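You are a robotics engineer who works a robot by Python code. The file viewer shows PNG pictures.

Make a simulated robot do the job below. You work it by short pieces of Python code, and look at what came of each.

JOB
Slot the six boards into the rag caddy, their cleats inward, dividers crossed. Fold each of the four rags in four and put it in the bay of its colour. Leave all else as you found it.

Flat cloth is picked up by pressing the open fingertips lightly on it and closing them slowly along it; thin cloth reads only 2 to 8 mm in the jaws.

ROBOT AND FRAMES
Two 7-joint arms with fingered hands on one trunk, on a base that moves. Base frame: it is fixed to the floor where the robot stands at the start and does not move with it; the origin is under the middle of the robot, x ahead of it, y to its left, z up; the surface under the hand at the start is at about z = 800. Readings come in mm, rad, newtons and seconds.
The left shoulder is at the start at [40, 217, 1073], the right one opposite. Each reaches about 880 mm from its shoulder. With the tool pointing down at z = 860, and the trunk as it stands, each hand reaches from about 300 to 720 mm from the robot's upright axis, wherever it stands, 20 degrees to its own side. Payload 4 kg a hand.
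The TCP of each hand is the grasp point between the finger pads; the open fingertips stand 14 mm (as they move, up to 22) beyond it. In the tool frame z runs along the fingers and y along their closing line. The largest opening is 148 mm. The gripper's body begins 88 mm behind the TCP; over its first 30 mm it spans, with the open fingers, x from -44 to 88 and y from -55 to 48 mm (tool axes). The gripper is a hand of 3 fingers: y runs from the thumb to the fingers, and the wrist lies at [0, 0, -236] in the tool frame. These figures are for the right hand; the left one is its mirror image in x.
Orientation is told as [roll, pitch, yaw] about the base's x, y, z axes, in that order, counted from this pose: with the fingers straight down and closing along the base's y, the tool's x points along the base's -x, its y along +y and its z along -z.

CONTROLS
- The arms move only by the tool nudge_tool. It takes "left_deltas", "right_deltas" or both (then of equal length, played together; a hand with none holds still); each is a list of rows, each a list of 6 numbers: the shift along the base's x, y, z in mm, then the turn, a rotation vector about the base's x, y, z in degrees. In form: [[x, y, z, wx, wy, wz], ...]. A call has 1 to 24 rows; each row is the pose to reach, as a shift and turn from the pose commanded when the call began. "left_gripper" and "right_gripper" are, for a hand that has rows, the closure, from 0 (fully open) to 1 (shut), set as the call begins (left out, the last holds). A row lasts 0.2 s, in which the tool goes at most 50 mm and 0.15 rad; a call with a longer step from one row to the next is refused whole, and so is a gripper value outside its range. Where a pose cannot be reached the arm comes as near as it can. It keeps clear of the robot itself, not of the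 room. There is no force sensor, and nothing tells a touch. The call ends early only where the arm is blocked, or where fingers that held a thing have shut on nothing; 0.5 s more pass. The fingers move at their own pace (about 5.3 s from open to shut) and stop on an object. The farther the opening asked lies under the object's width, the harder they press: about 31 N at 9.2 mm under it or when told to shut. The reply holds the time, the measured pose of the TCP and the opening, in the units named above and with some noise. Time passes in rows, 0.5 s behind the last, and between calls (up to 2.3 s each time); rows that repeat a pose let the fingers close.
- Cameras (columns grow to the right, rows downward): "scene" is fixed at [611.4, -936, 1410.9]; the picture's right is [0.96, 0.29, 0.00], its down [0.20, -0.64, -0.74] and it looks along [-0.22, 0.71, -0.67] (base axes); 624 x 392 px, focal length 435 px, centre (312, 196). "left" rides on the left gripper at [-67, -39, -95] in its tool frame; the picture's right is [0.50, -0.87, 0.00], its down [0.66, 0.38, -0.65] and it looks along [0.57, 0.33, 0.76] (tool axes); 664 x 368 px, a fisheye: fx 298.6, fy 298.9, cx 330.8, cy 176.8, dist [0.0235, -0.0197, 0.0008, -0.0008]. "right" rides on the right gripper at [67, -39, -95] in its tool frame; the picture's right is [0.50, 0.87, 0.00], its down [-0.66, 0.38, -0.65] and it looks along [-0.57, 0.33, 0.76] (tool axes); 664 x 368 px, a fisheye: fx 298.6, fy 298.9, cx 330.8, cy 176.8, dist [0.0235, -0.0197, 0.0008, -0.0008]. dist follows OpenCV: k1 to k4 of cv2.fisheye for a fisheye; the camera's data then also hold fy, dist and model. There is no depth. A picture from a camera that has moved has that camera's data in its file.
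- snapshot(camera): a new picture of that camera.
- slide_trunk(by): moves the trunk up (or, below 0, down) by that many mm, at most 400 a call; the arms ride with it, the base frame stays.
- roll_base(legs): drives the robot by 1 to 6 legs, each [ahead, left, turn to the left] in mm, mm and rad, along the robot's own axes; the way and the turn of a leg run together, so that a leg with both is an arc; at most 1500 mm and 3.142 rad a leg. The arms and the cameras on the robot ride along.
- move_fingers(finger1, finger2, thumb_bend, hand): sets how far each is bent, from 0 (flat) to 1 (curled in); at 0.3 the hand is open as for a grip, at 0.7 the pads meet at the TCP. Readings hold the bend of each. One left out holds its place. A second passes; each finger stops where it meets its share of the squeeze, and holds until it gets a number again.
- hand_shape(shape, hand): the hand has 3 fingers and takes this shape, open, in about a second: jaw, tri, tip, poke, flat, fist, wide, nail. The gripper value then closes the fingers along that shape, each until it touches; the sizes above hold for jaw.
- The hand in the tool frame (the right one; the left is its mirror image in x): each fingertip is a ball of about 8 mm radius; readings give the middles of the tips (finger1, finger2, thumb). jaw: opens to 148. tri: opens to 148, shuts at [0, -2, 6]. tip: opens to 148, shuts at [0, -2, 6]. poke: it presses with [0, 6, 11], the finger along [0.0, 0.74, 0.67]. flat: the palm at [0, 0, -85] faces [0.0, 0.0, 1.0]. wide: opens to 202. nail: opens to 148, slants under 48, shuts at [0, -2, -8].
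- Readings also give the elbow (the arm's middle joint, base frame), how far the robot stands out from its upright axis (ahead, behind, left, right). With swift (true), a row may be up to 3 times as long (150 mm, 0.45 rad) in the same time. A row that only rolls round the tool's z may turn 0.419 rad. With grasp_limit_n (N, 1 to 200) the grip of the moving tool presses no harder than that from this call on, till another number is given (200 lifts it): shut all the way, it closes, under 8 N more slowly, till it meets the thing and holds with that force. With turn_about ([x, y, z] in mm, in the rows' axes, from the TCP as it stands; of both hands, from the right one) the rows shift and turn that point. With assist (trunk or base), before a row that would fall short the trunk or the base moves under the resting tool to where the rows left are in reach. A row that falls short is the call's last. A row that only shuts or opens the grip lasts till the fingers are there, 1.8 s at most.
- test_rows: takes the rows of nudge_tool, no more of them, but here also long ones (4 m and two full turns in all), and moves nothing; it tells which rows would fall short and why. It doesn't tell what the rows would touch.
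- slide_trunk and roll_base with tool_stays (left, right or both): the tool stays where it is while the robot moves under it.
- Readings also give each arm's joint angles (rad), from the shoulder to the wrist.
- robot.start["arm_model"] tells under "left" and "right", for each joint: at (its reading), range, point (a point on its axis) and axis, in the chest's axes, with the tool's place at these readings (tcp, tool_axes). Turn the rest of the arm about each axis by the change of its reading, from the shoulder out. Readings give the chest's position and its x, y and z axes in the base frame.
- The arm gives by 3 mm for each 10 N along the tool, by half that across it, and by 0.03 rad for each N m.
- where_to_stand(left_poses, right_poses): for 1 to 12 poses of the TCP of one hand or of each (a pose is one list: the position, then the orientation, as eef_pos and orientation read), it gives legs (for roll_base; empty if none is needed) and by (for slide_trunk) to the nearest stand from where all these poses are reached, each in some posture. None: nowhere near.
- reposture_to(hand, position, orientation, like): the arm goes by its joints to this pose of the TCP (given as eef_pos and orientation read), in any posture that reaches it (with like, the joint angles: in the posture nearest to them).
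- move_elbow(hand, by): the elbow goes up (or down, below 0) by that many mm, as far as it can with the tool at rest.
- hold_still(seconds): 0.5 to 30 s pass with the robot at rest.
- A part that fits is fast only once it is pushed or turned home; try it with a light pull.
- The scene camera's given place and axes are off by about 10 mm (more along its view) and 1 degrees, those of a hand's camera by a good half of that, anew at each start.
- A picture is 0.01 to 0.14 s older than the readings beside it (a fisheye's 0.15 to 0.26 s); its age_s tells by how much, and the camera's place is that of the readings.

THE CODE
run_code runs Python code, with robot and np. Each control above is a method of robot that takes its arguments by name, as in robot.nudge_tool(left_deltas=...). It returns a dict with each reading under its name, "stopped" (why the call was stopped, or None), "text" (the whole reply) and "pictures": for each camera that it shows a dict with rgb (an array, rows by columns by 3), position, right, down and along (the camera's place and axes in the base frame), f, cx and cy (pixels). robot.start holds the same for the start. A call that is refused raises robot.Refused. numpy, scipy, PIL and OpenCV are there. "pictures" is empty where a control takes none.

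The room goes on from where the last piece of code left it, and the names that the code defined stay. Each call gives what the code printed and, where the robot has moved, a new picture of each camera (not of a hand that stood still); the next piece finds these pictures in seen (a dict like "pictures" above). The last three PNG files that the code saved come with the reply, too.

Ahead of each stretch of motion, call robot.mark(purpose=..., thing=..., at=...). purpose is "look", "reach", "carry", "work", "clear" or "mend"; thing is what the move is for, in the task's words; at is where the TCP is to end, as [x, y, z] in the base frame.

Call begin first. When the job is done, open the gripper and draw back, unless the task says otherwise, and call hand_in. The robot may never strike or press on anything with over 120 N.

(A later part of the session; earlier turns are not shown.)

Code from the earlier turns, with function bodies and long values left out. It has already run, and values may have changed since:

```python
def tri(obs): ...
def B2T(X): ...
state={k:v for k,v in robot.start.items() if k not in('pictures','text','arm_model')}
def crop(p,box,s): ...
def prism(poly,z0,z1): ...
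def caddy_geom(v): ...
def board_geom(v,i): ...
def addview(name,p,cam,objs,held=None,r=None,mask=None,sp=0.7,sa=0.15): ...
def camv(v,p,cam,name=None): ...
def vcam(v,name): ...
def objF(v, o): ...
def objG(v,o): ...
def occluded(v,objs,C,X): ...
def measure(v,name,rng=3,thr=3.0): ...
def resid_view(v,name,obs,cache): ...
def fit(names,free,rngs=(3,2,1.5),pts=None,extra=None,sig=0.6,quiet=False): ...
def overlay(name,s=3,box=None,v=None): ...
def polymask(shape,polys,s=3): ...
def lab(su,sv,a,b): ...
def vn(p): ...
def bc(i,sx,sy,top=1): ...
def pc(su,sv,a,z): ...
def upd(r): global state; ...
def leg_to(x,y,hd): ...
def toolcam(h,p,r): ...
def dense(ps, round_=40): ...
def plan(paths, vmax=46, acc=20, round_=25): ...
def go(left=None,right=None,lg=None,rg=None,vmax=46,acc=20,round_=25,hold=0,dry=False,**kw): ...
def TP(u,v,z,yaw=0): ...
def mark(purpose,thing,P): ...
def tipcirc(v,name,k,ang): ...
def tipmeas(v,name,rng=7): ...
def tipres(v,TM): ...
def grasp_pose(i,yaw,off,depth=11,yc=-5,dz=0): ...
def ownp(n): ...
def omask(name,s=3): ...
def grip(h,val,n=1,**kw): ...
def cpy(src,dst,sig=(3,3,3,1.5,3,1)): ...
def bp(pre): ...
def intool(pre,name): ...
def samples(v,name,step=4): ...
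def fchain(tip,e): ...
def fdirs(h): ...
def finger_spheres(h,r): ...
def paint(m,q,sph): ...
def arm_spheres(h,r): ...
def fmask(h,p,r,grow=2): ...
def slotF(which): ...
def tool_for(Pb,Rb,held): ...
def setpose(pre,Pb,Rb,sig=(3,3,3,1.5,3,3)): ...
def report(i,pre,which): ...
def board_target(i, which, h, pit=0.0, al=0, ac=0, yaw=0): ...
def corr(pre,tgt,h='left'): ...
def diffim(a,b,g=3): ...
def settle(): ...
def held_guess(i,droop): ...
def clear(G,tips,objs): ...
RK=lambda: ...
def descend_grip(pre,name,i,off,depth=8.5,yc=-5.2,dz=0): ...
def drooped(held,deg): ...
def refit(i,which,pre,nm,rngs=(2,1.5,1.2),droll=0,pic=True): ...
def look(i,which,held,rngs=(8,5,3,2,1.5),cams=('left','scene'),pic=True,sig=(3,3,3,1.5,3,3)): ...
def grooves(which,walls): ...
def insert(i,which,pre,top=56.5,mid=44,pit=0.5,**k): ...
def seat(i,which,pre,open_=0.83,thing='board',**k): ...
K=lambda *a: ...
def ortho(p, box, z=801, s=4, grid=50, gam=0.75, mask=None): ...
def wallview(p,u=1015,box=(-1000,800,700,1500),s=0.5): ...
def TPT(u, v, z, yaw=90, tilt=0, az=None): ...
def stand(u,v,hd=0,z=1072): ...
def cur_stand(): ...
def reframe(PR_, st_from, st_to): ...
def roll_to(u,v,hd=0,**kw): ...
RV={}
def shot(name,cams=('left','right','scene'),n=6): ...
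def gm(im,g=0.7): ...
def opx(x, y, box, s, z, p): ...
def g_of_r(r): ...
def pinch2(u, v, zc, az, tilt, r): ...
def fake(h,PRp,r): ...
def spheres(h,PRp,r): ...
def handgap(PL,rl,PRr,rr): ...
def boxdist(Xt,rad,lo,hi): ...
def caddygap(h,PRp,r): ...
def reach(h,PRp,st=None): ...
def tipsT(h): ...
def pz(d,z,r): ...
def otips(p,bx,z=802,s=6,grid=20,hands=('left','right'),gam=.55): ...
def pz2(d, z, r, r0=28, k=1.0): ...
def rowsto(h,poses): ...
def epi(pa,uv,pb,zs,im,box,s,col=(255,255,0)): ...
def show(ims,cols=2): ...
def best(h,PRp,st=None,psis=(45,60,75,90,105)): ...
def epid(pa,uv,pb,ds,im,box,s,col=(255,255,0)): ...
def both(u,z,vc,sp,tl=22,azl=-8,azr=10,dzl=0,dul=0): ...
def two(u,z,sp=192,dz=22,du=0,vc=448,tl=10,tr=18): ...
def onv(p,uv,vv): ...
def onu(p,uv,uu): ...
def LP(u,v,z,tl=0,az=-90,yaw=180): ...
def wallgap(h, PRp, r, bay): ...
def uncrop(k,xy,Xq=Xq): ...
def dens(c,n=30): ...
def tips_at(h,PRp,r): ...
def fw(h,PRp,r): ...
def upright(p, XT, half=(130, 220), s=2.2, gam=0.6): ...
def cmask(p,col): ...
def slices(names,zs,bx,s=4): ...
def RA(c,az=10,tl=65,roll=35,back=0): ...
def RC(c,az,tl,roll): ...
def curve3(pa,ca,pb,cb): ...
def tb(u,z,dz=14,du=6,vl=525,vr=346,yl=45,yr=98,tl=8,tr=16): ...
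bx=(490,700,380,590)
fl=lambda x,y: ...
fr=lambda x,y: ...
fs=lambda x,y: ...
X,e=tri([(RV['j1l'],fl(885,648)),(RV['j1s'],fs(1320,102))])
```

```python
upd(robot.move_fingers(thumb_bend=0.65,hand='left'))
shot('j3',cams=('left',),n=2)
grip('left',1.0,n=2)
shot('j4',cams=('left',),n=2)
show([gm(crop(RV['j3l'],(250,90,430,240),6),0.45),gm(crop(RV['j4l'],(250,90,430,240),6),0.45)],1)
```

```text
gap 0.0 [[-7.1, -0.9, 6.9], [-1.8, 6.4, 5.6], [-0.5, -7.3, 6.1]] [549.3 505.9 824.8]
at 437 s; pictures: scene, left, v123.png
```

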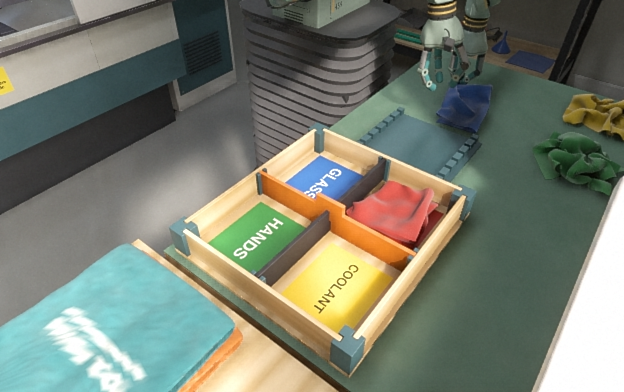

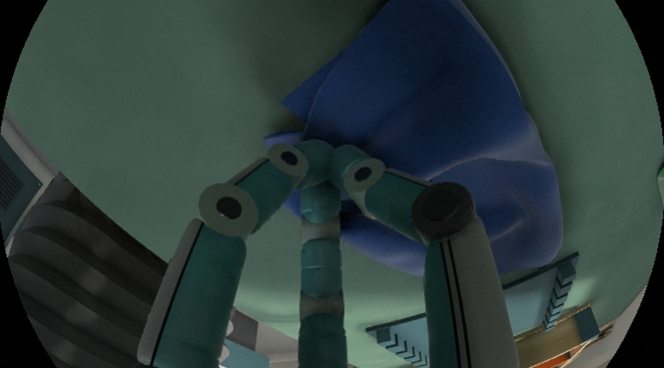

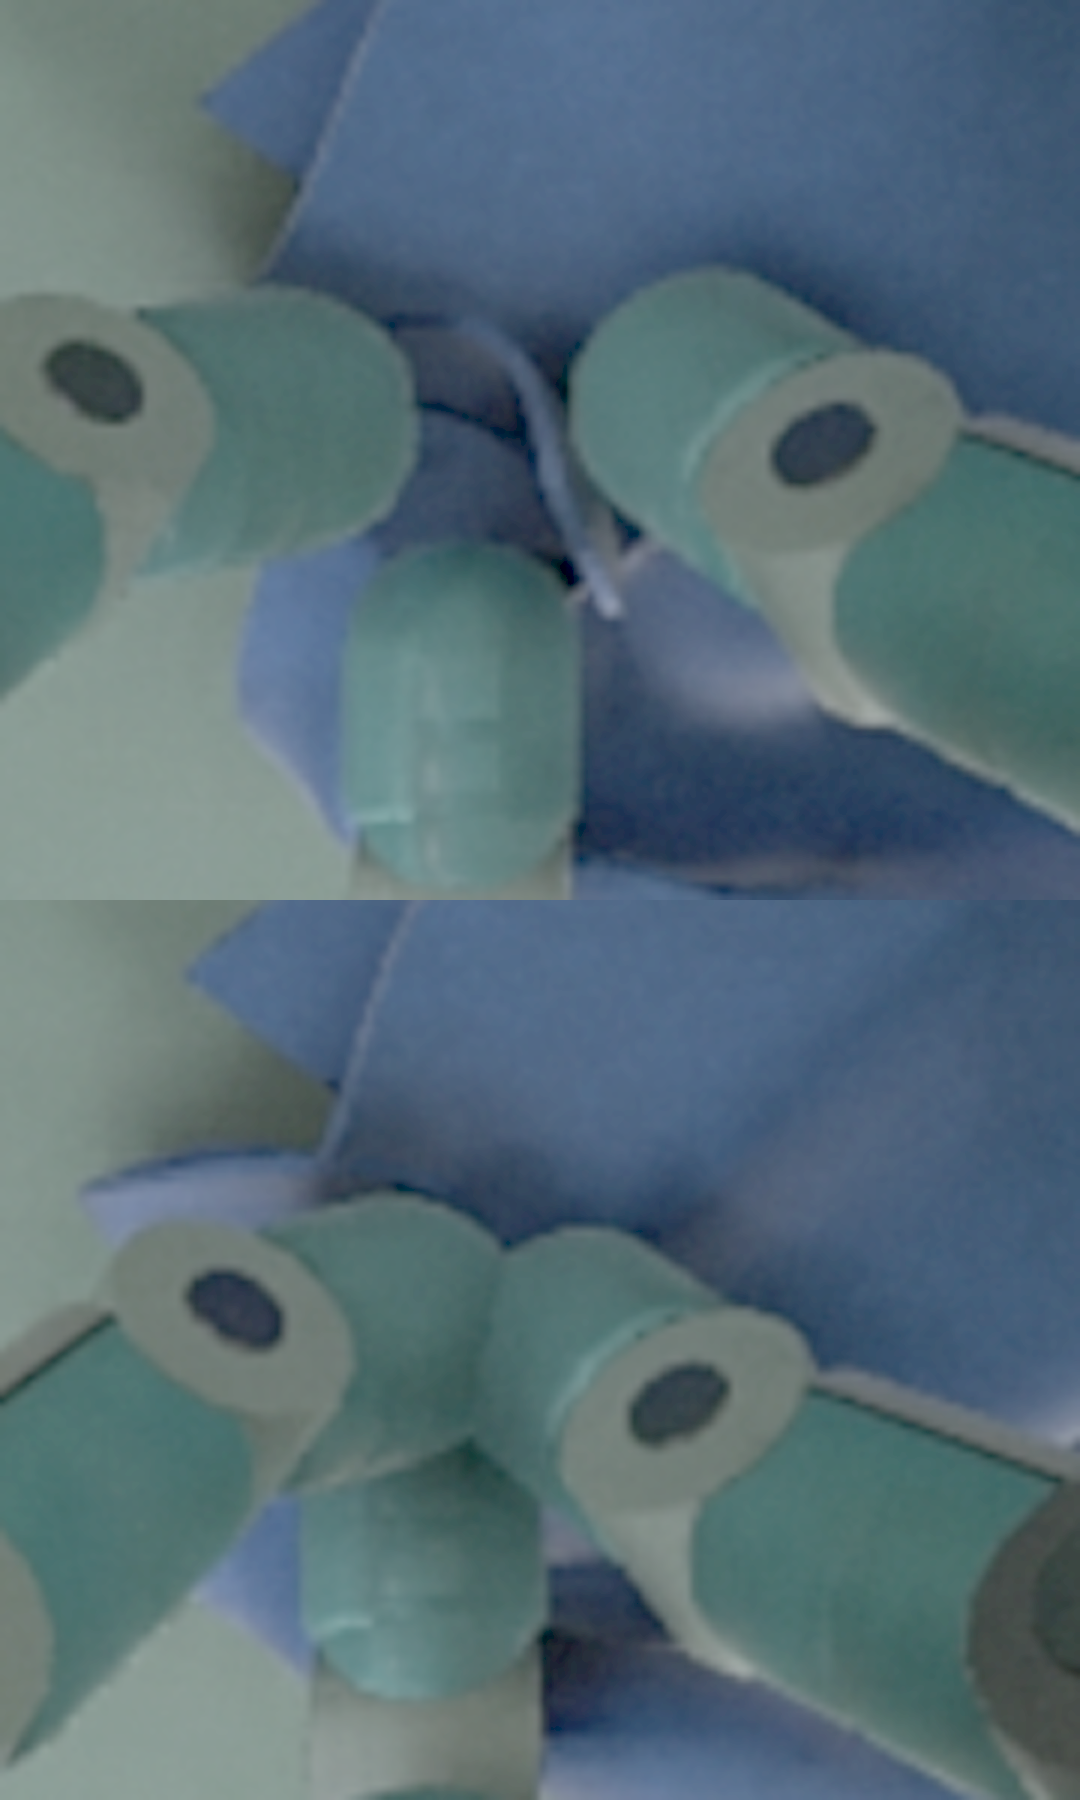

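```python
go(left=[TPT(551,510,868,90,0,0)],vmax=14,acc=8)
settle(); shot('j5',n=4); print(state['left_fingertips'])
show([gm(crop(RV['j5l'],(180,30,500,300),4),0.45),gm(crop(RV['j5r'],(170,170,340,300),6),0.45)],1)
```

```text
left rows 4 T [550.9 509.9 867.9] err [-0.1 -0.  -0.1] [-0.02, 0.56, 0.04] gap 0.0 q [1.74, 0.41, -1.68, 1.82, -1.99, 1.79, 0.83]
[[-9.3, -0.8, 8.1], [-6.0, 7.0, 4.4], [0.0, -5.4, 4.9]]
scaled 0.88
at 439 s; pictures: scene, left, v124.png
```

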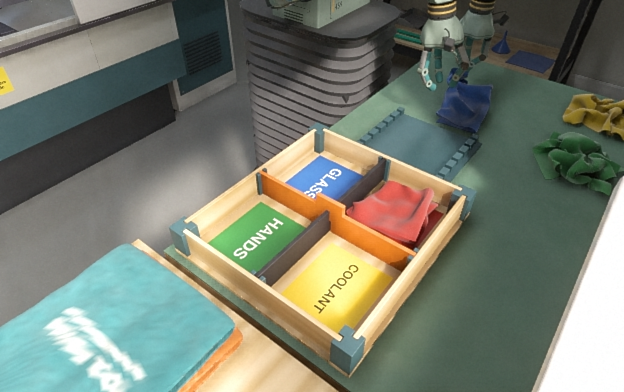

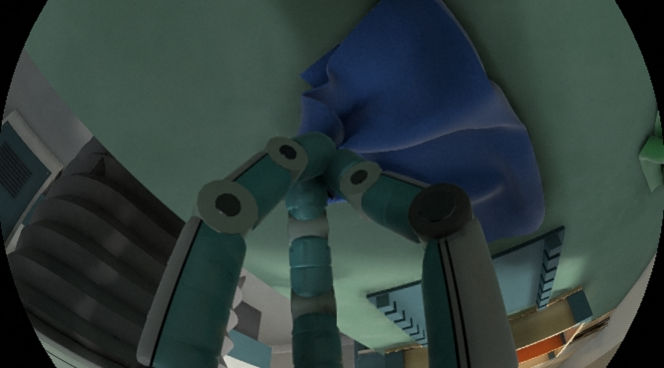

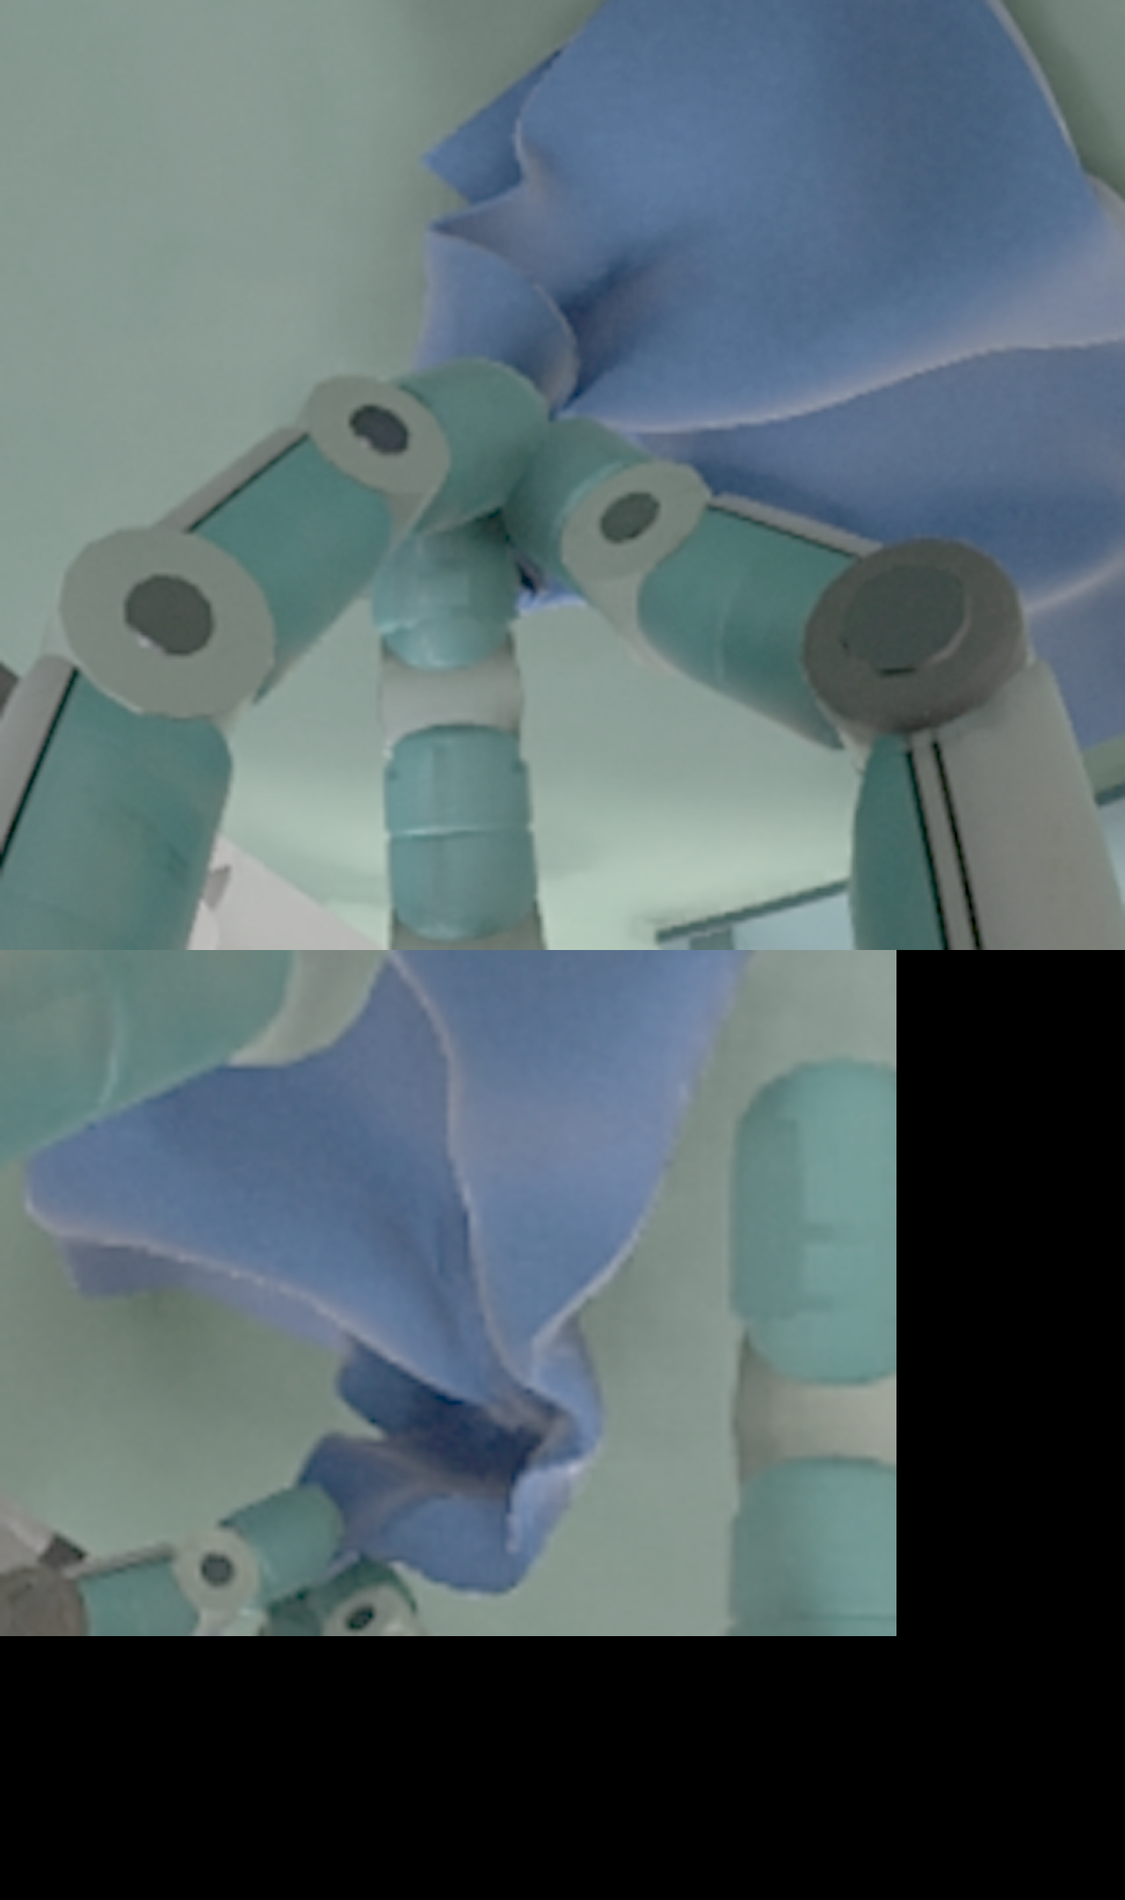

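```python
go(left=[TPT(580,528,905,90,6,0),TPT(640,546,912,90,12,0)],vmax=20,acc=8,round_=20)
settle(); shot('j6',n=3); print(state['left_fingertips'])
show([gm(crop(RV['j6l'],(140,0,600,340),3),0.45),gm(crop(RV['j6r'],(120,20,400,350),3),0.45)],2)
bx=(500,720,280,600); show([otips(RV['j6'+c],bx,z=804,s=2.9,grid=20,gam=.55) for c in 'lrs'],2)
```

```text
left rows 8 T [640.1 545.9 911.5] err [ 0.1 -0.1 -0.5] [0.01, 0.02, -0.07] gap 0.0 q [1.83, 0.45, -1.71, 1.68, -2.08, 1.73, 0.68]
[[-9.3, -0.8, 8.1], [-6.0, 7.0, 4.4], [0.0, -5.4, 4.9]]
scaled 0.688
at 441 s; pictures: scene, left, v125.png, v126.png
```

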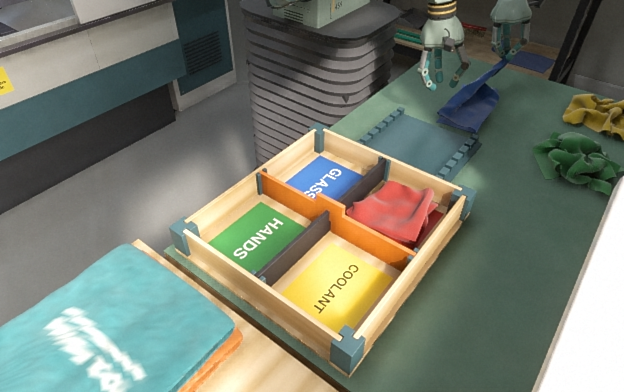

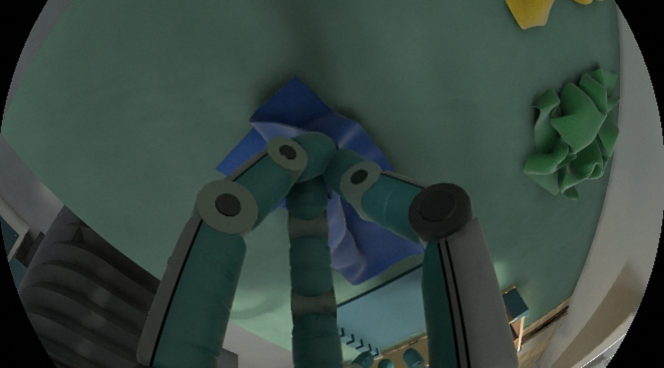

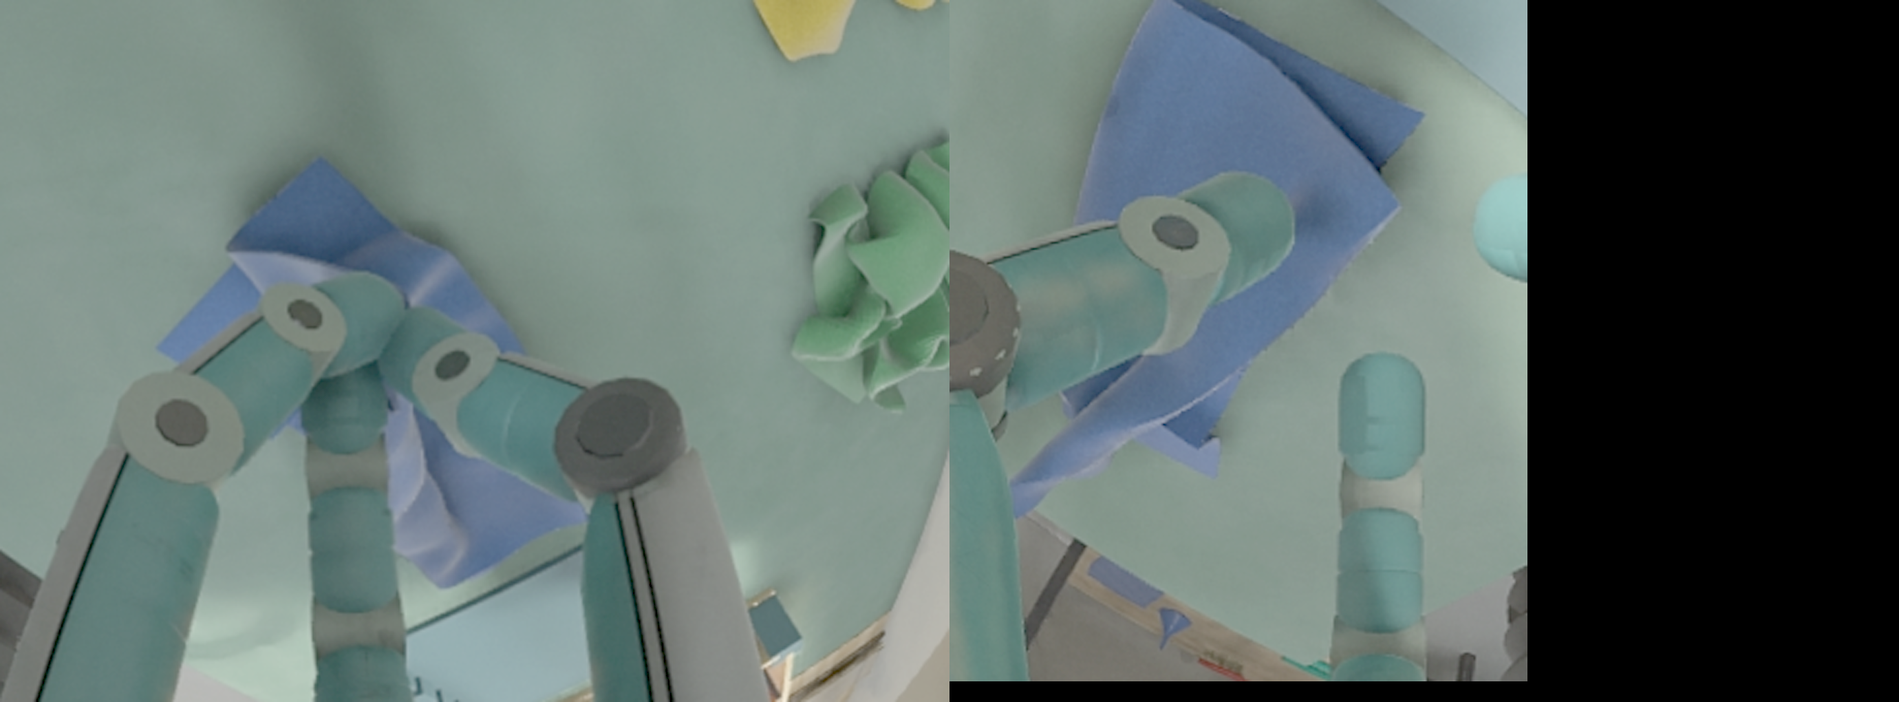

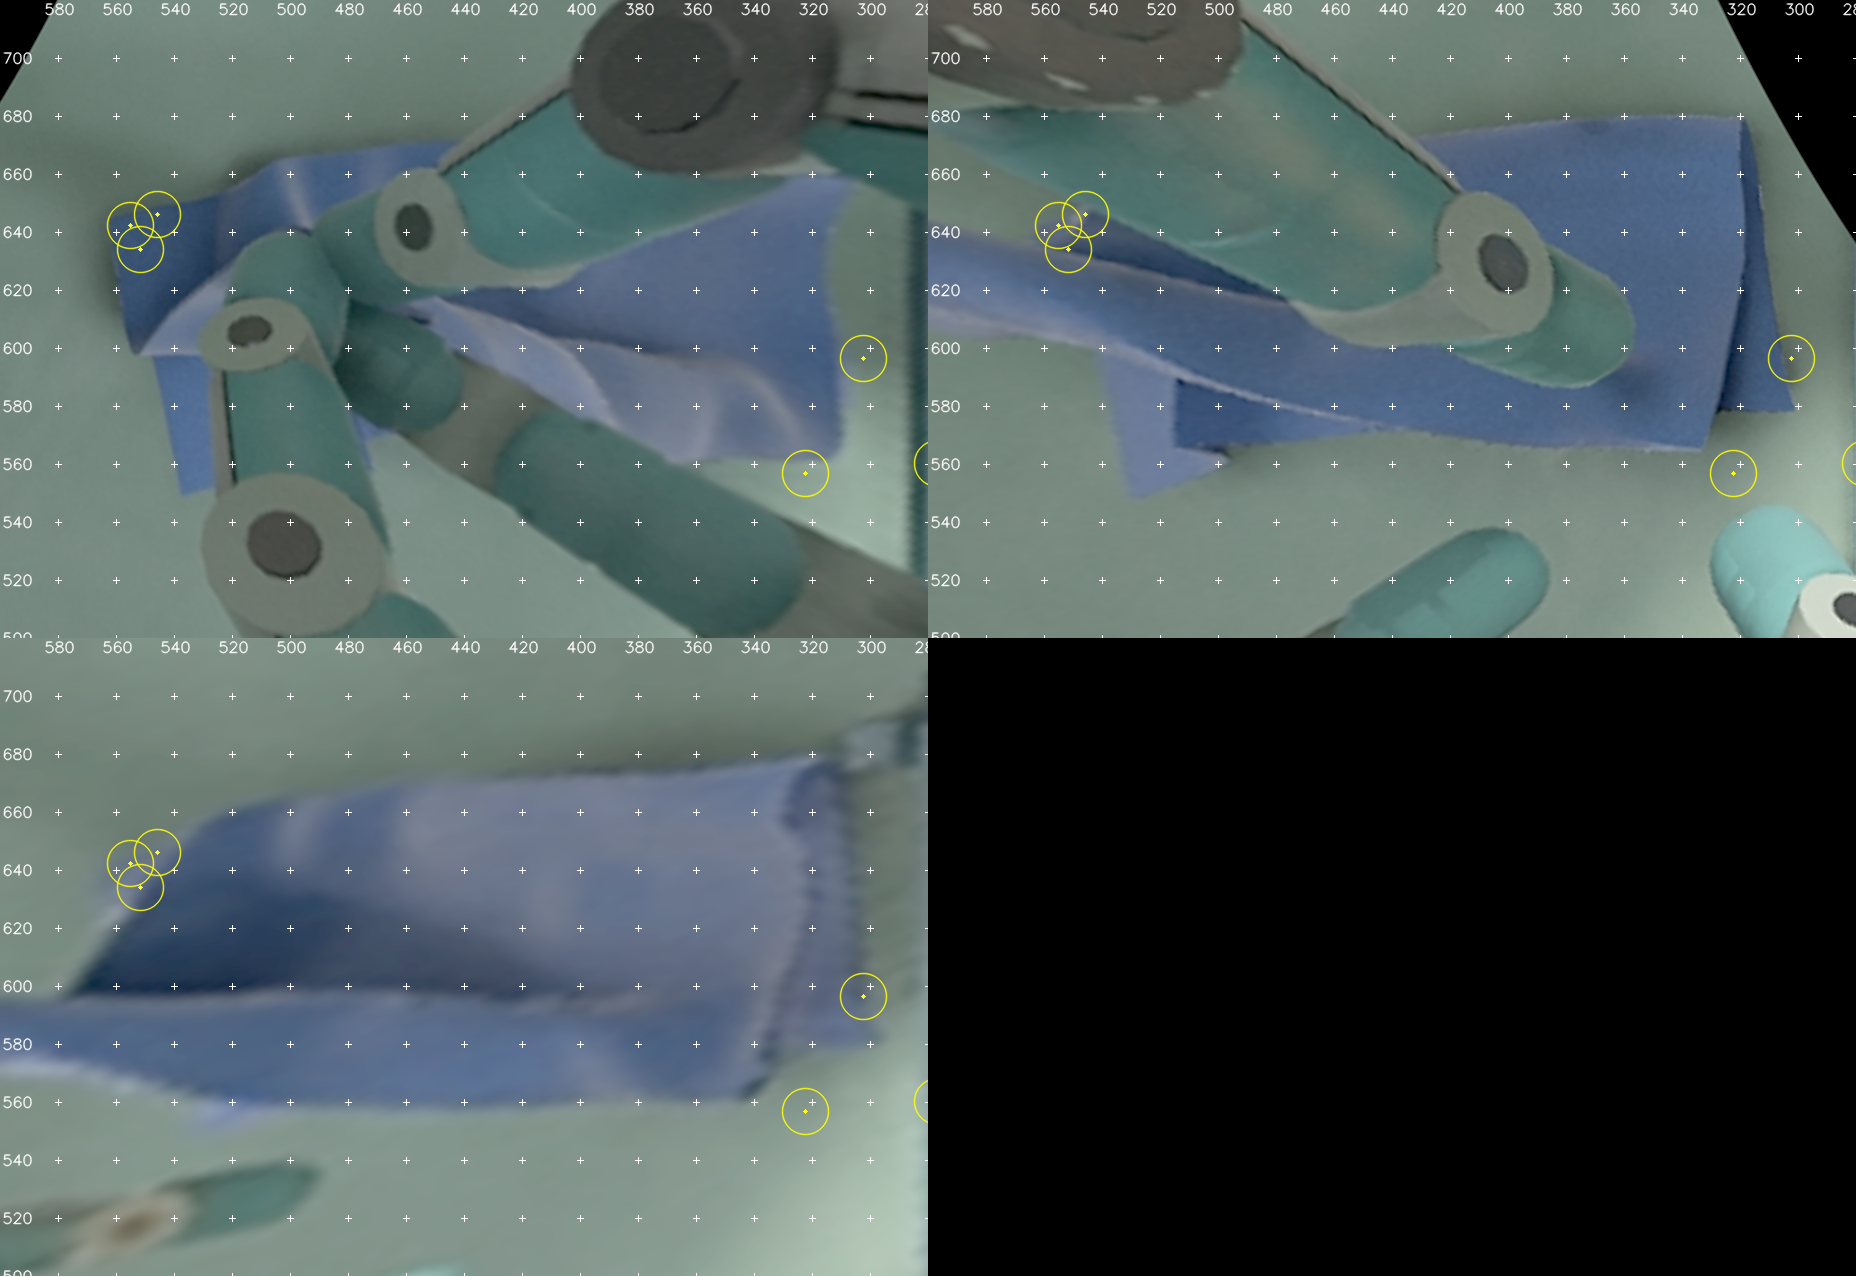

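```python
Lw=[TPT(662,536,934,90,12,0),TPT(678,542,912,90,14,0),TPT(655,546,903,92,16,0),TPT(600,548,872,96,22,0),TPT(568,547,840,100,28,0),TPT(556,546,826,100,30,0)]
go(left=Lw,vmax=22,acc=8,round_=12)
settle(); shot('j7',n=4); print(state['left_fingertips'],tipsT('left'))
show([gm(crop(RV['j7l'],(140,0,664,340),3),0.45),gm(crop(RV['j7r'],(120,20,400,350),2.5),0.45)],1)
bx=(500,720,280,600); show([otips(RV['j7'+c],bx,z=806,s=2.9,grid=20,gam=.55) for c in 'lrs'],2)
```

```text
left rows 12 T [556.  545.8 826. ] err [-0.  -0.2  0. ] [-0.02, -0.05, 0.19] gap 0.0 q [1.66, 0.52, -1.82, 2.3, -2.73, 1.8, 1.45]
[[-11.8, -8.9, 6.1], [-9.3, 5.8, -0.4], [0.4, -1.4, 3.9]] [[565.  559.3 824.5]
 [549.6 554.2 823.1]
 [559.4 545.9 823.7]]
scaled 0.931
at 445 s; pictures: scene, left, v127.png, v128.png
```

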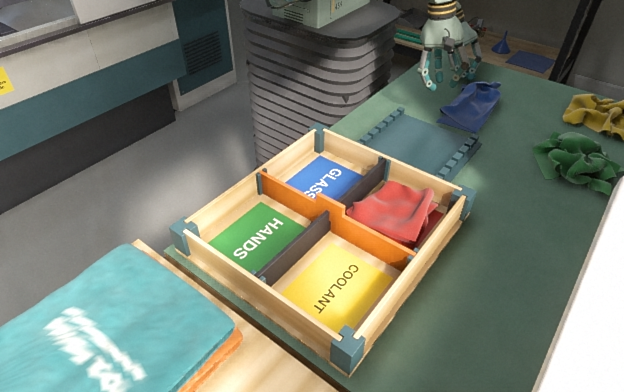

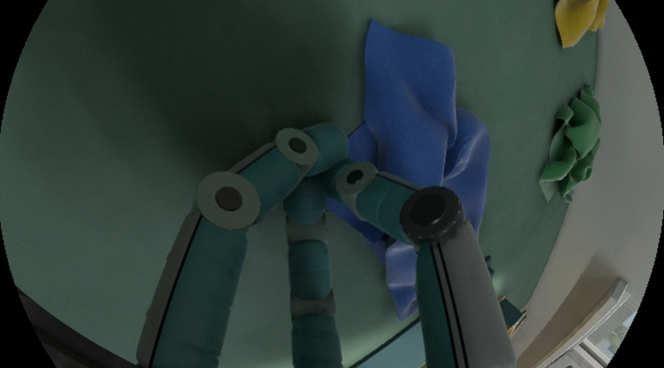

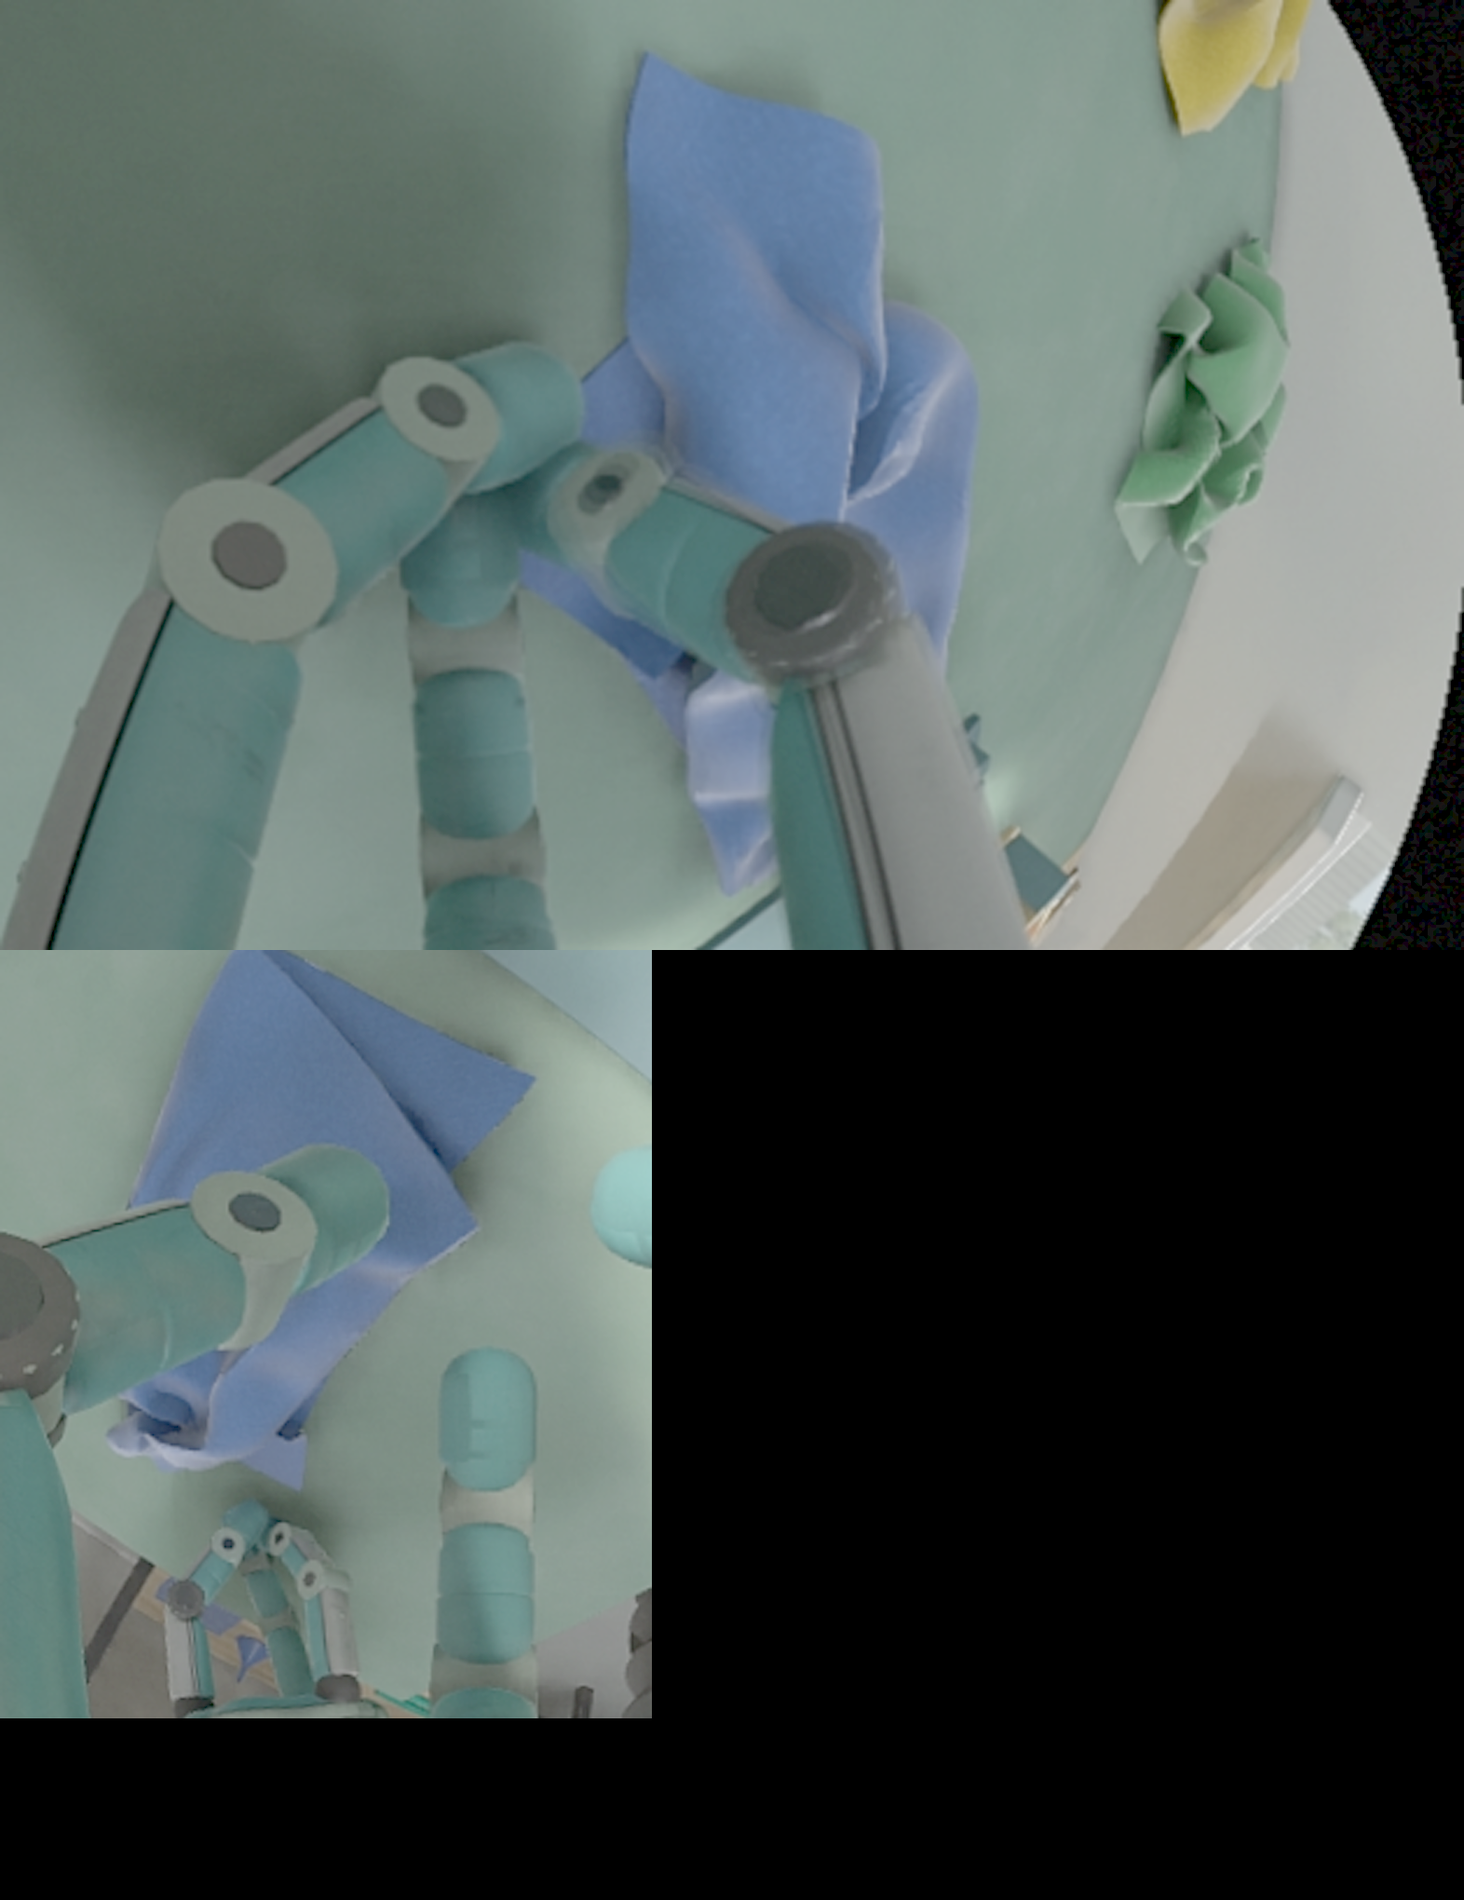

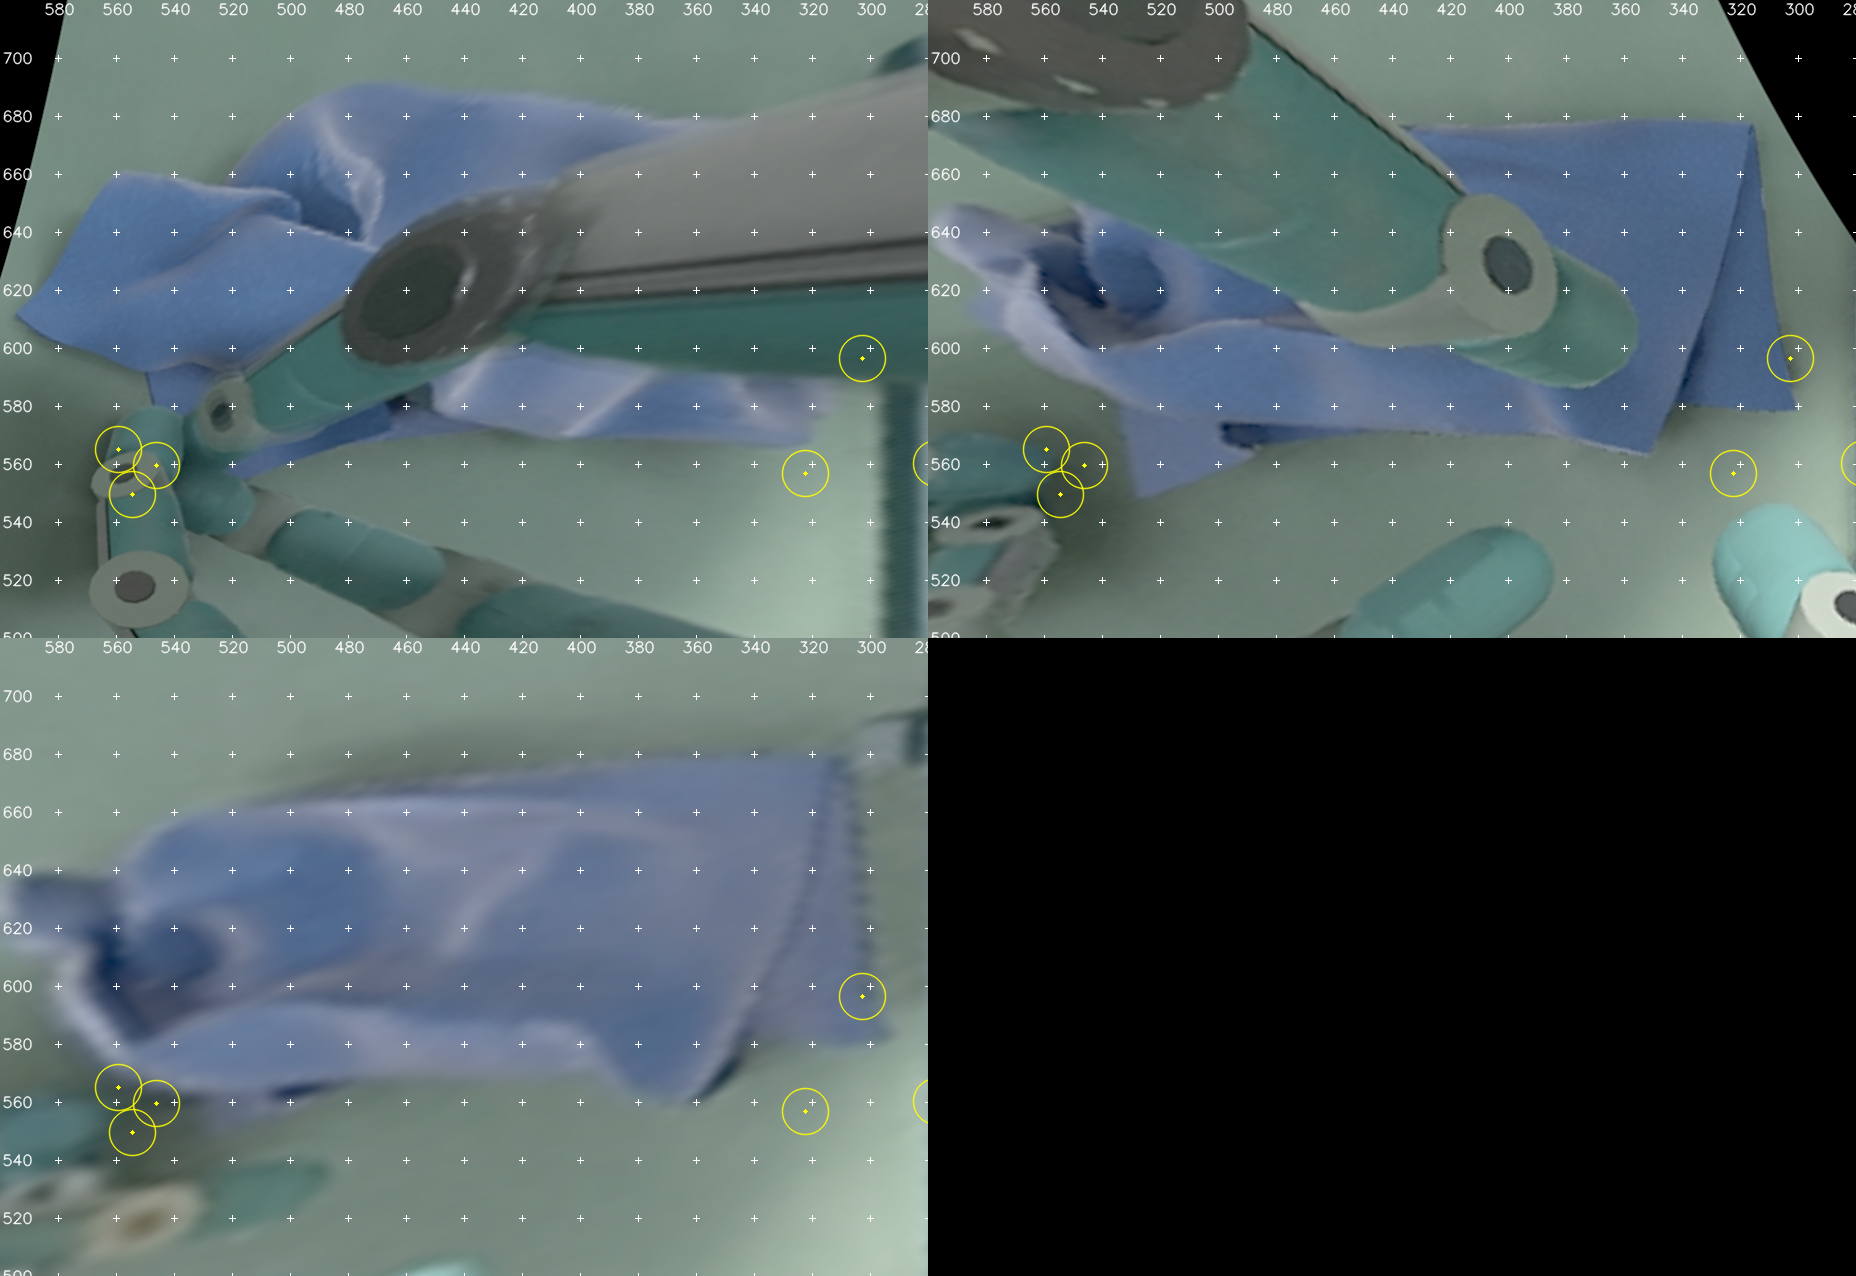

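```python
mark('mend','blue rag',TPT(620,565,816)[0])
Lw=[TPT(565,552,862,92,18,0),TPT(618,566,858,77,0,0)]; Rw=[TPT(585,340,890,80,6,5),TPT(593,368,856,62,3,32)]
print(handgap(Lw[-1],25,Rw[-1],25))
t=go(left=Lw,right=Rw,dry=True)
if 'every row' in t:
    go(left=Lw,right=Rw,lg=g_of_r(25),rg=g_of_r(26),round_=15)
    settle(); shot('j8',n=8)
    show([gm(crop(RV['j8l'],(0,0,664,368),2),0.5),gm(crop(RV['j8r'],(0,0,664,368),2),0.5)],1)
    bx=(520,700,480,630); bx2=(520,700,290,440)
    show([otips(RV['j8l'],bx,z=804,s=5,gam=.5),otips(RV['j8r'],bx2,z=804,s=5,gam=.5),otips(RV['j8r'],bx,z=804,s=5,gam=.5),otips(RV['j8l'],bx2,z=804,s=5,gam=.5)],2)
```

```text
87.20696759443068
7 rows; every row is in reach
left fingertips at the last pose, as now bent (base frame): [[799.0, 297.0, 852.0], [786.0, 302.0, 859.0], [787.0, 290.0, 854.0]]
right fingertips at the last pose, as now bent (base frame): [[663.0, 112.0, 849.0], [698.0, 142.0, 851.0], [705.0, 97.0, 851.0]]
left rows 7 T [617.7 566.5 857.4] err [-0.1  0.6 -0.6] [0.0, -0.0, -0.25] gap 34.1 q [1.76, 0.47, -1.78, 1.6, -1.94, 1.73, 0.33]
right rows 7 T [592.8 368.4 855.9] err [ 0.   0.4 -0.1] [0.05, 0.14, 0.23] gap 37.4 q [1.81, 0.41, -1.85, 1.73, -1.88, 1.58, 1.31]
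at 448 s; pictures: scene, right, left, v129.png, v130.png
```

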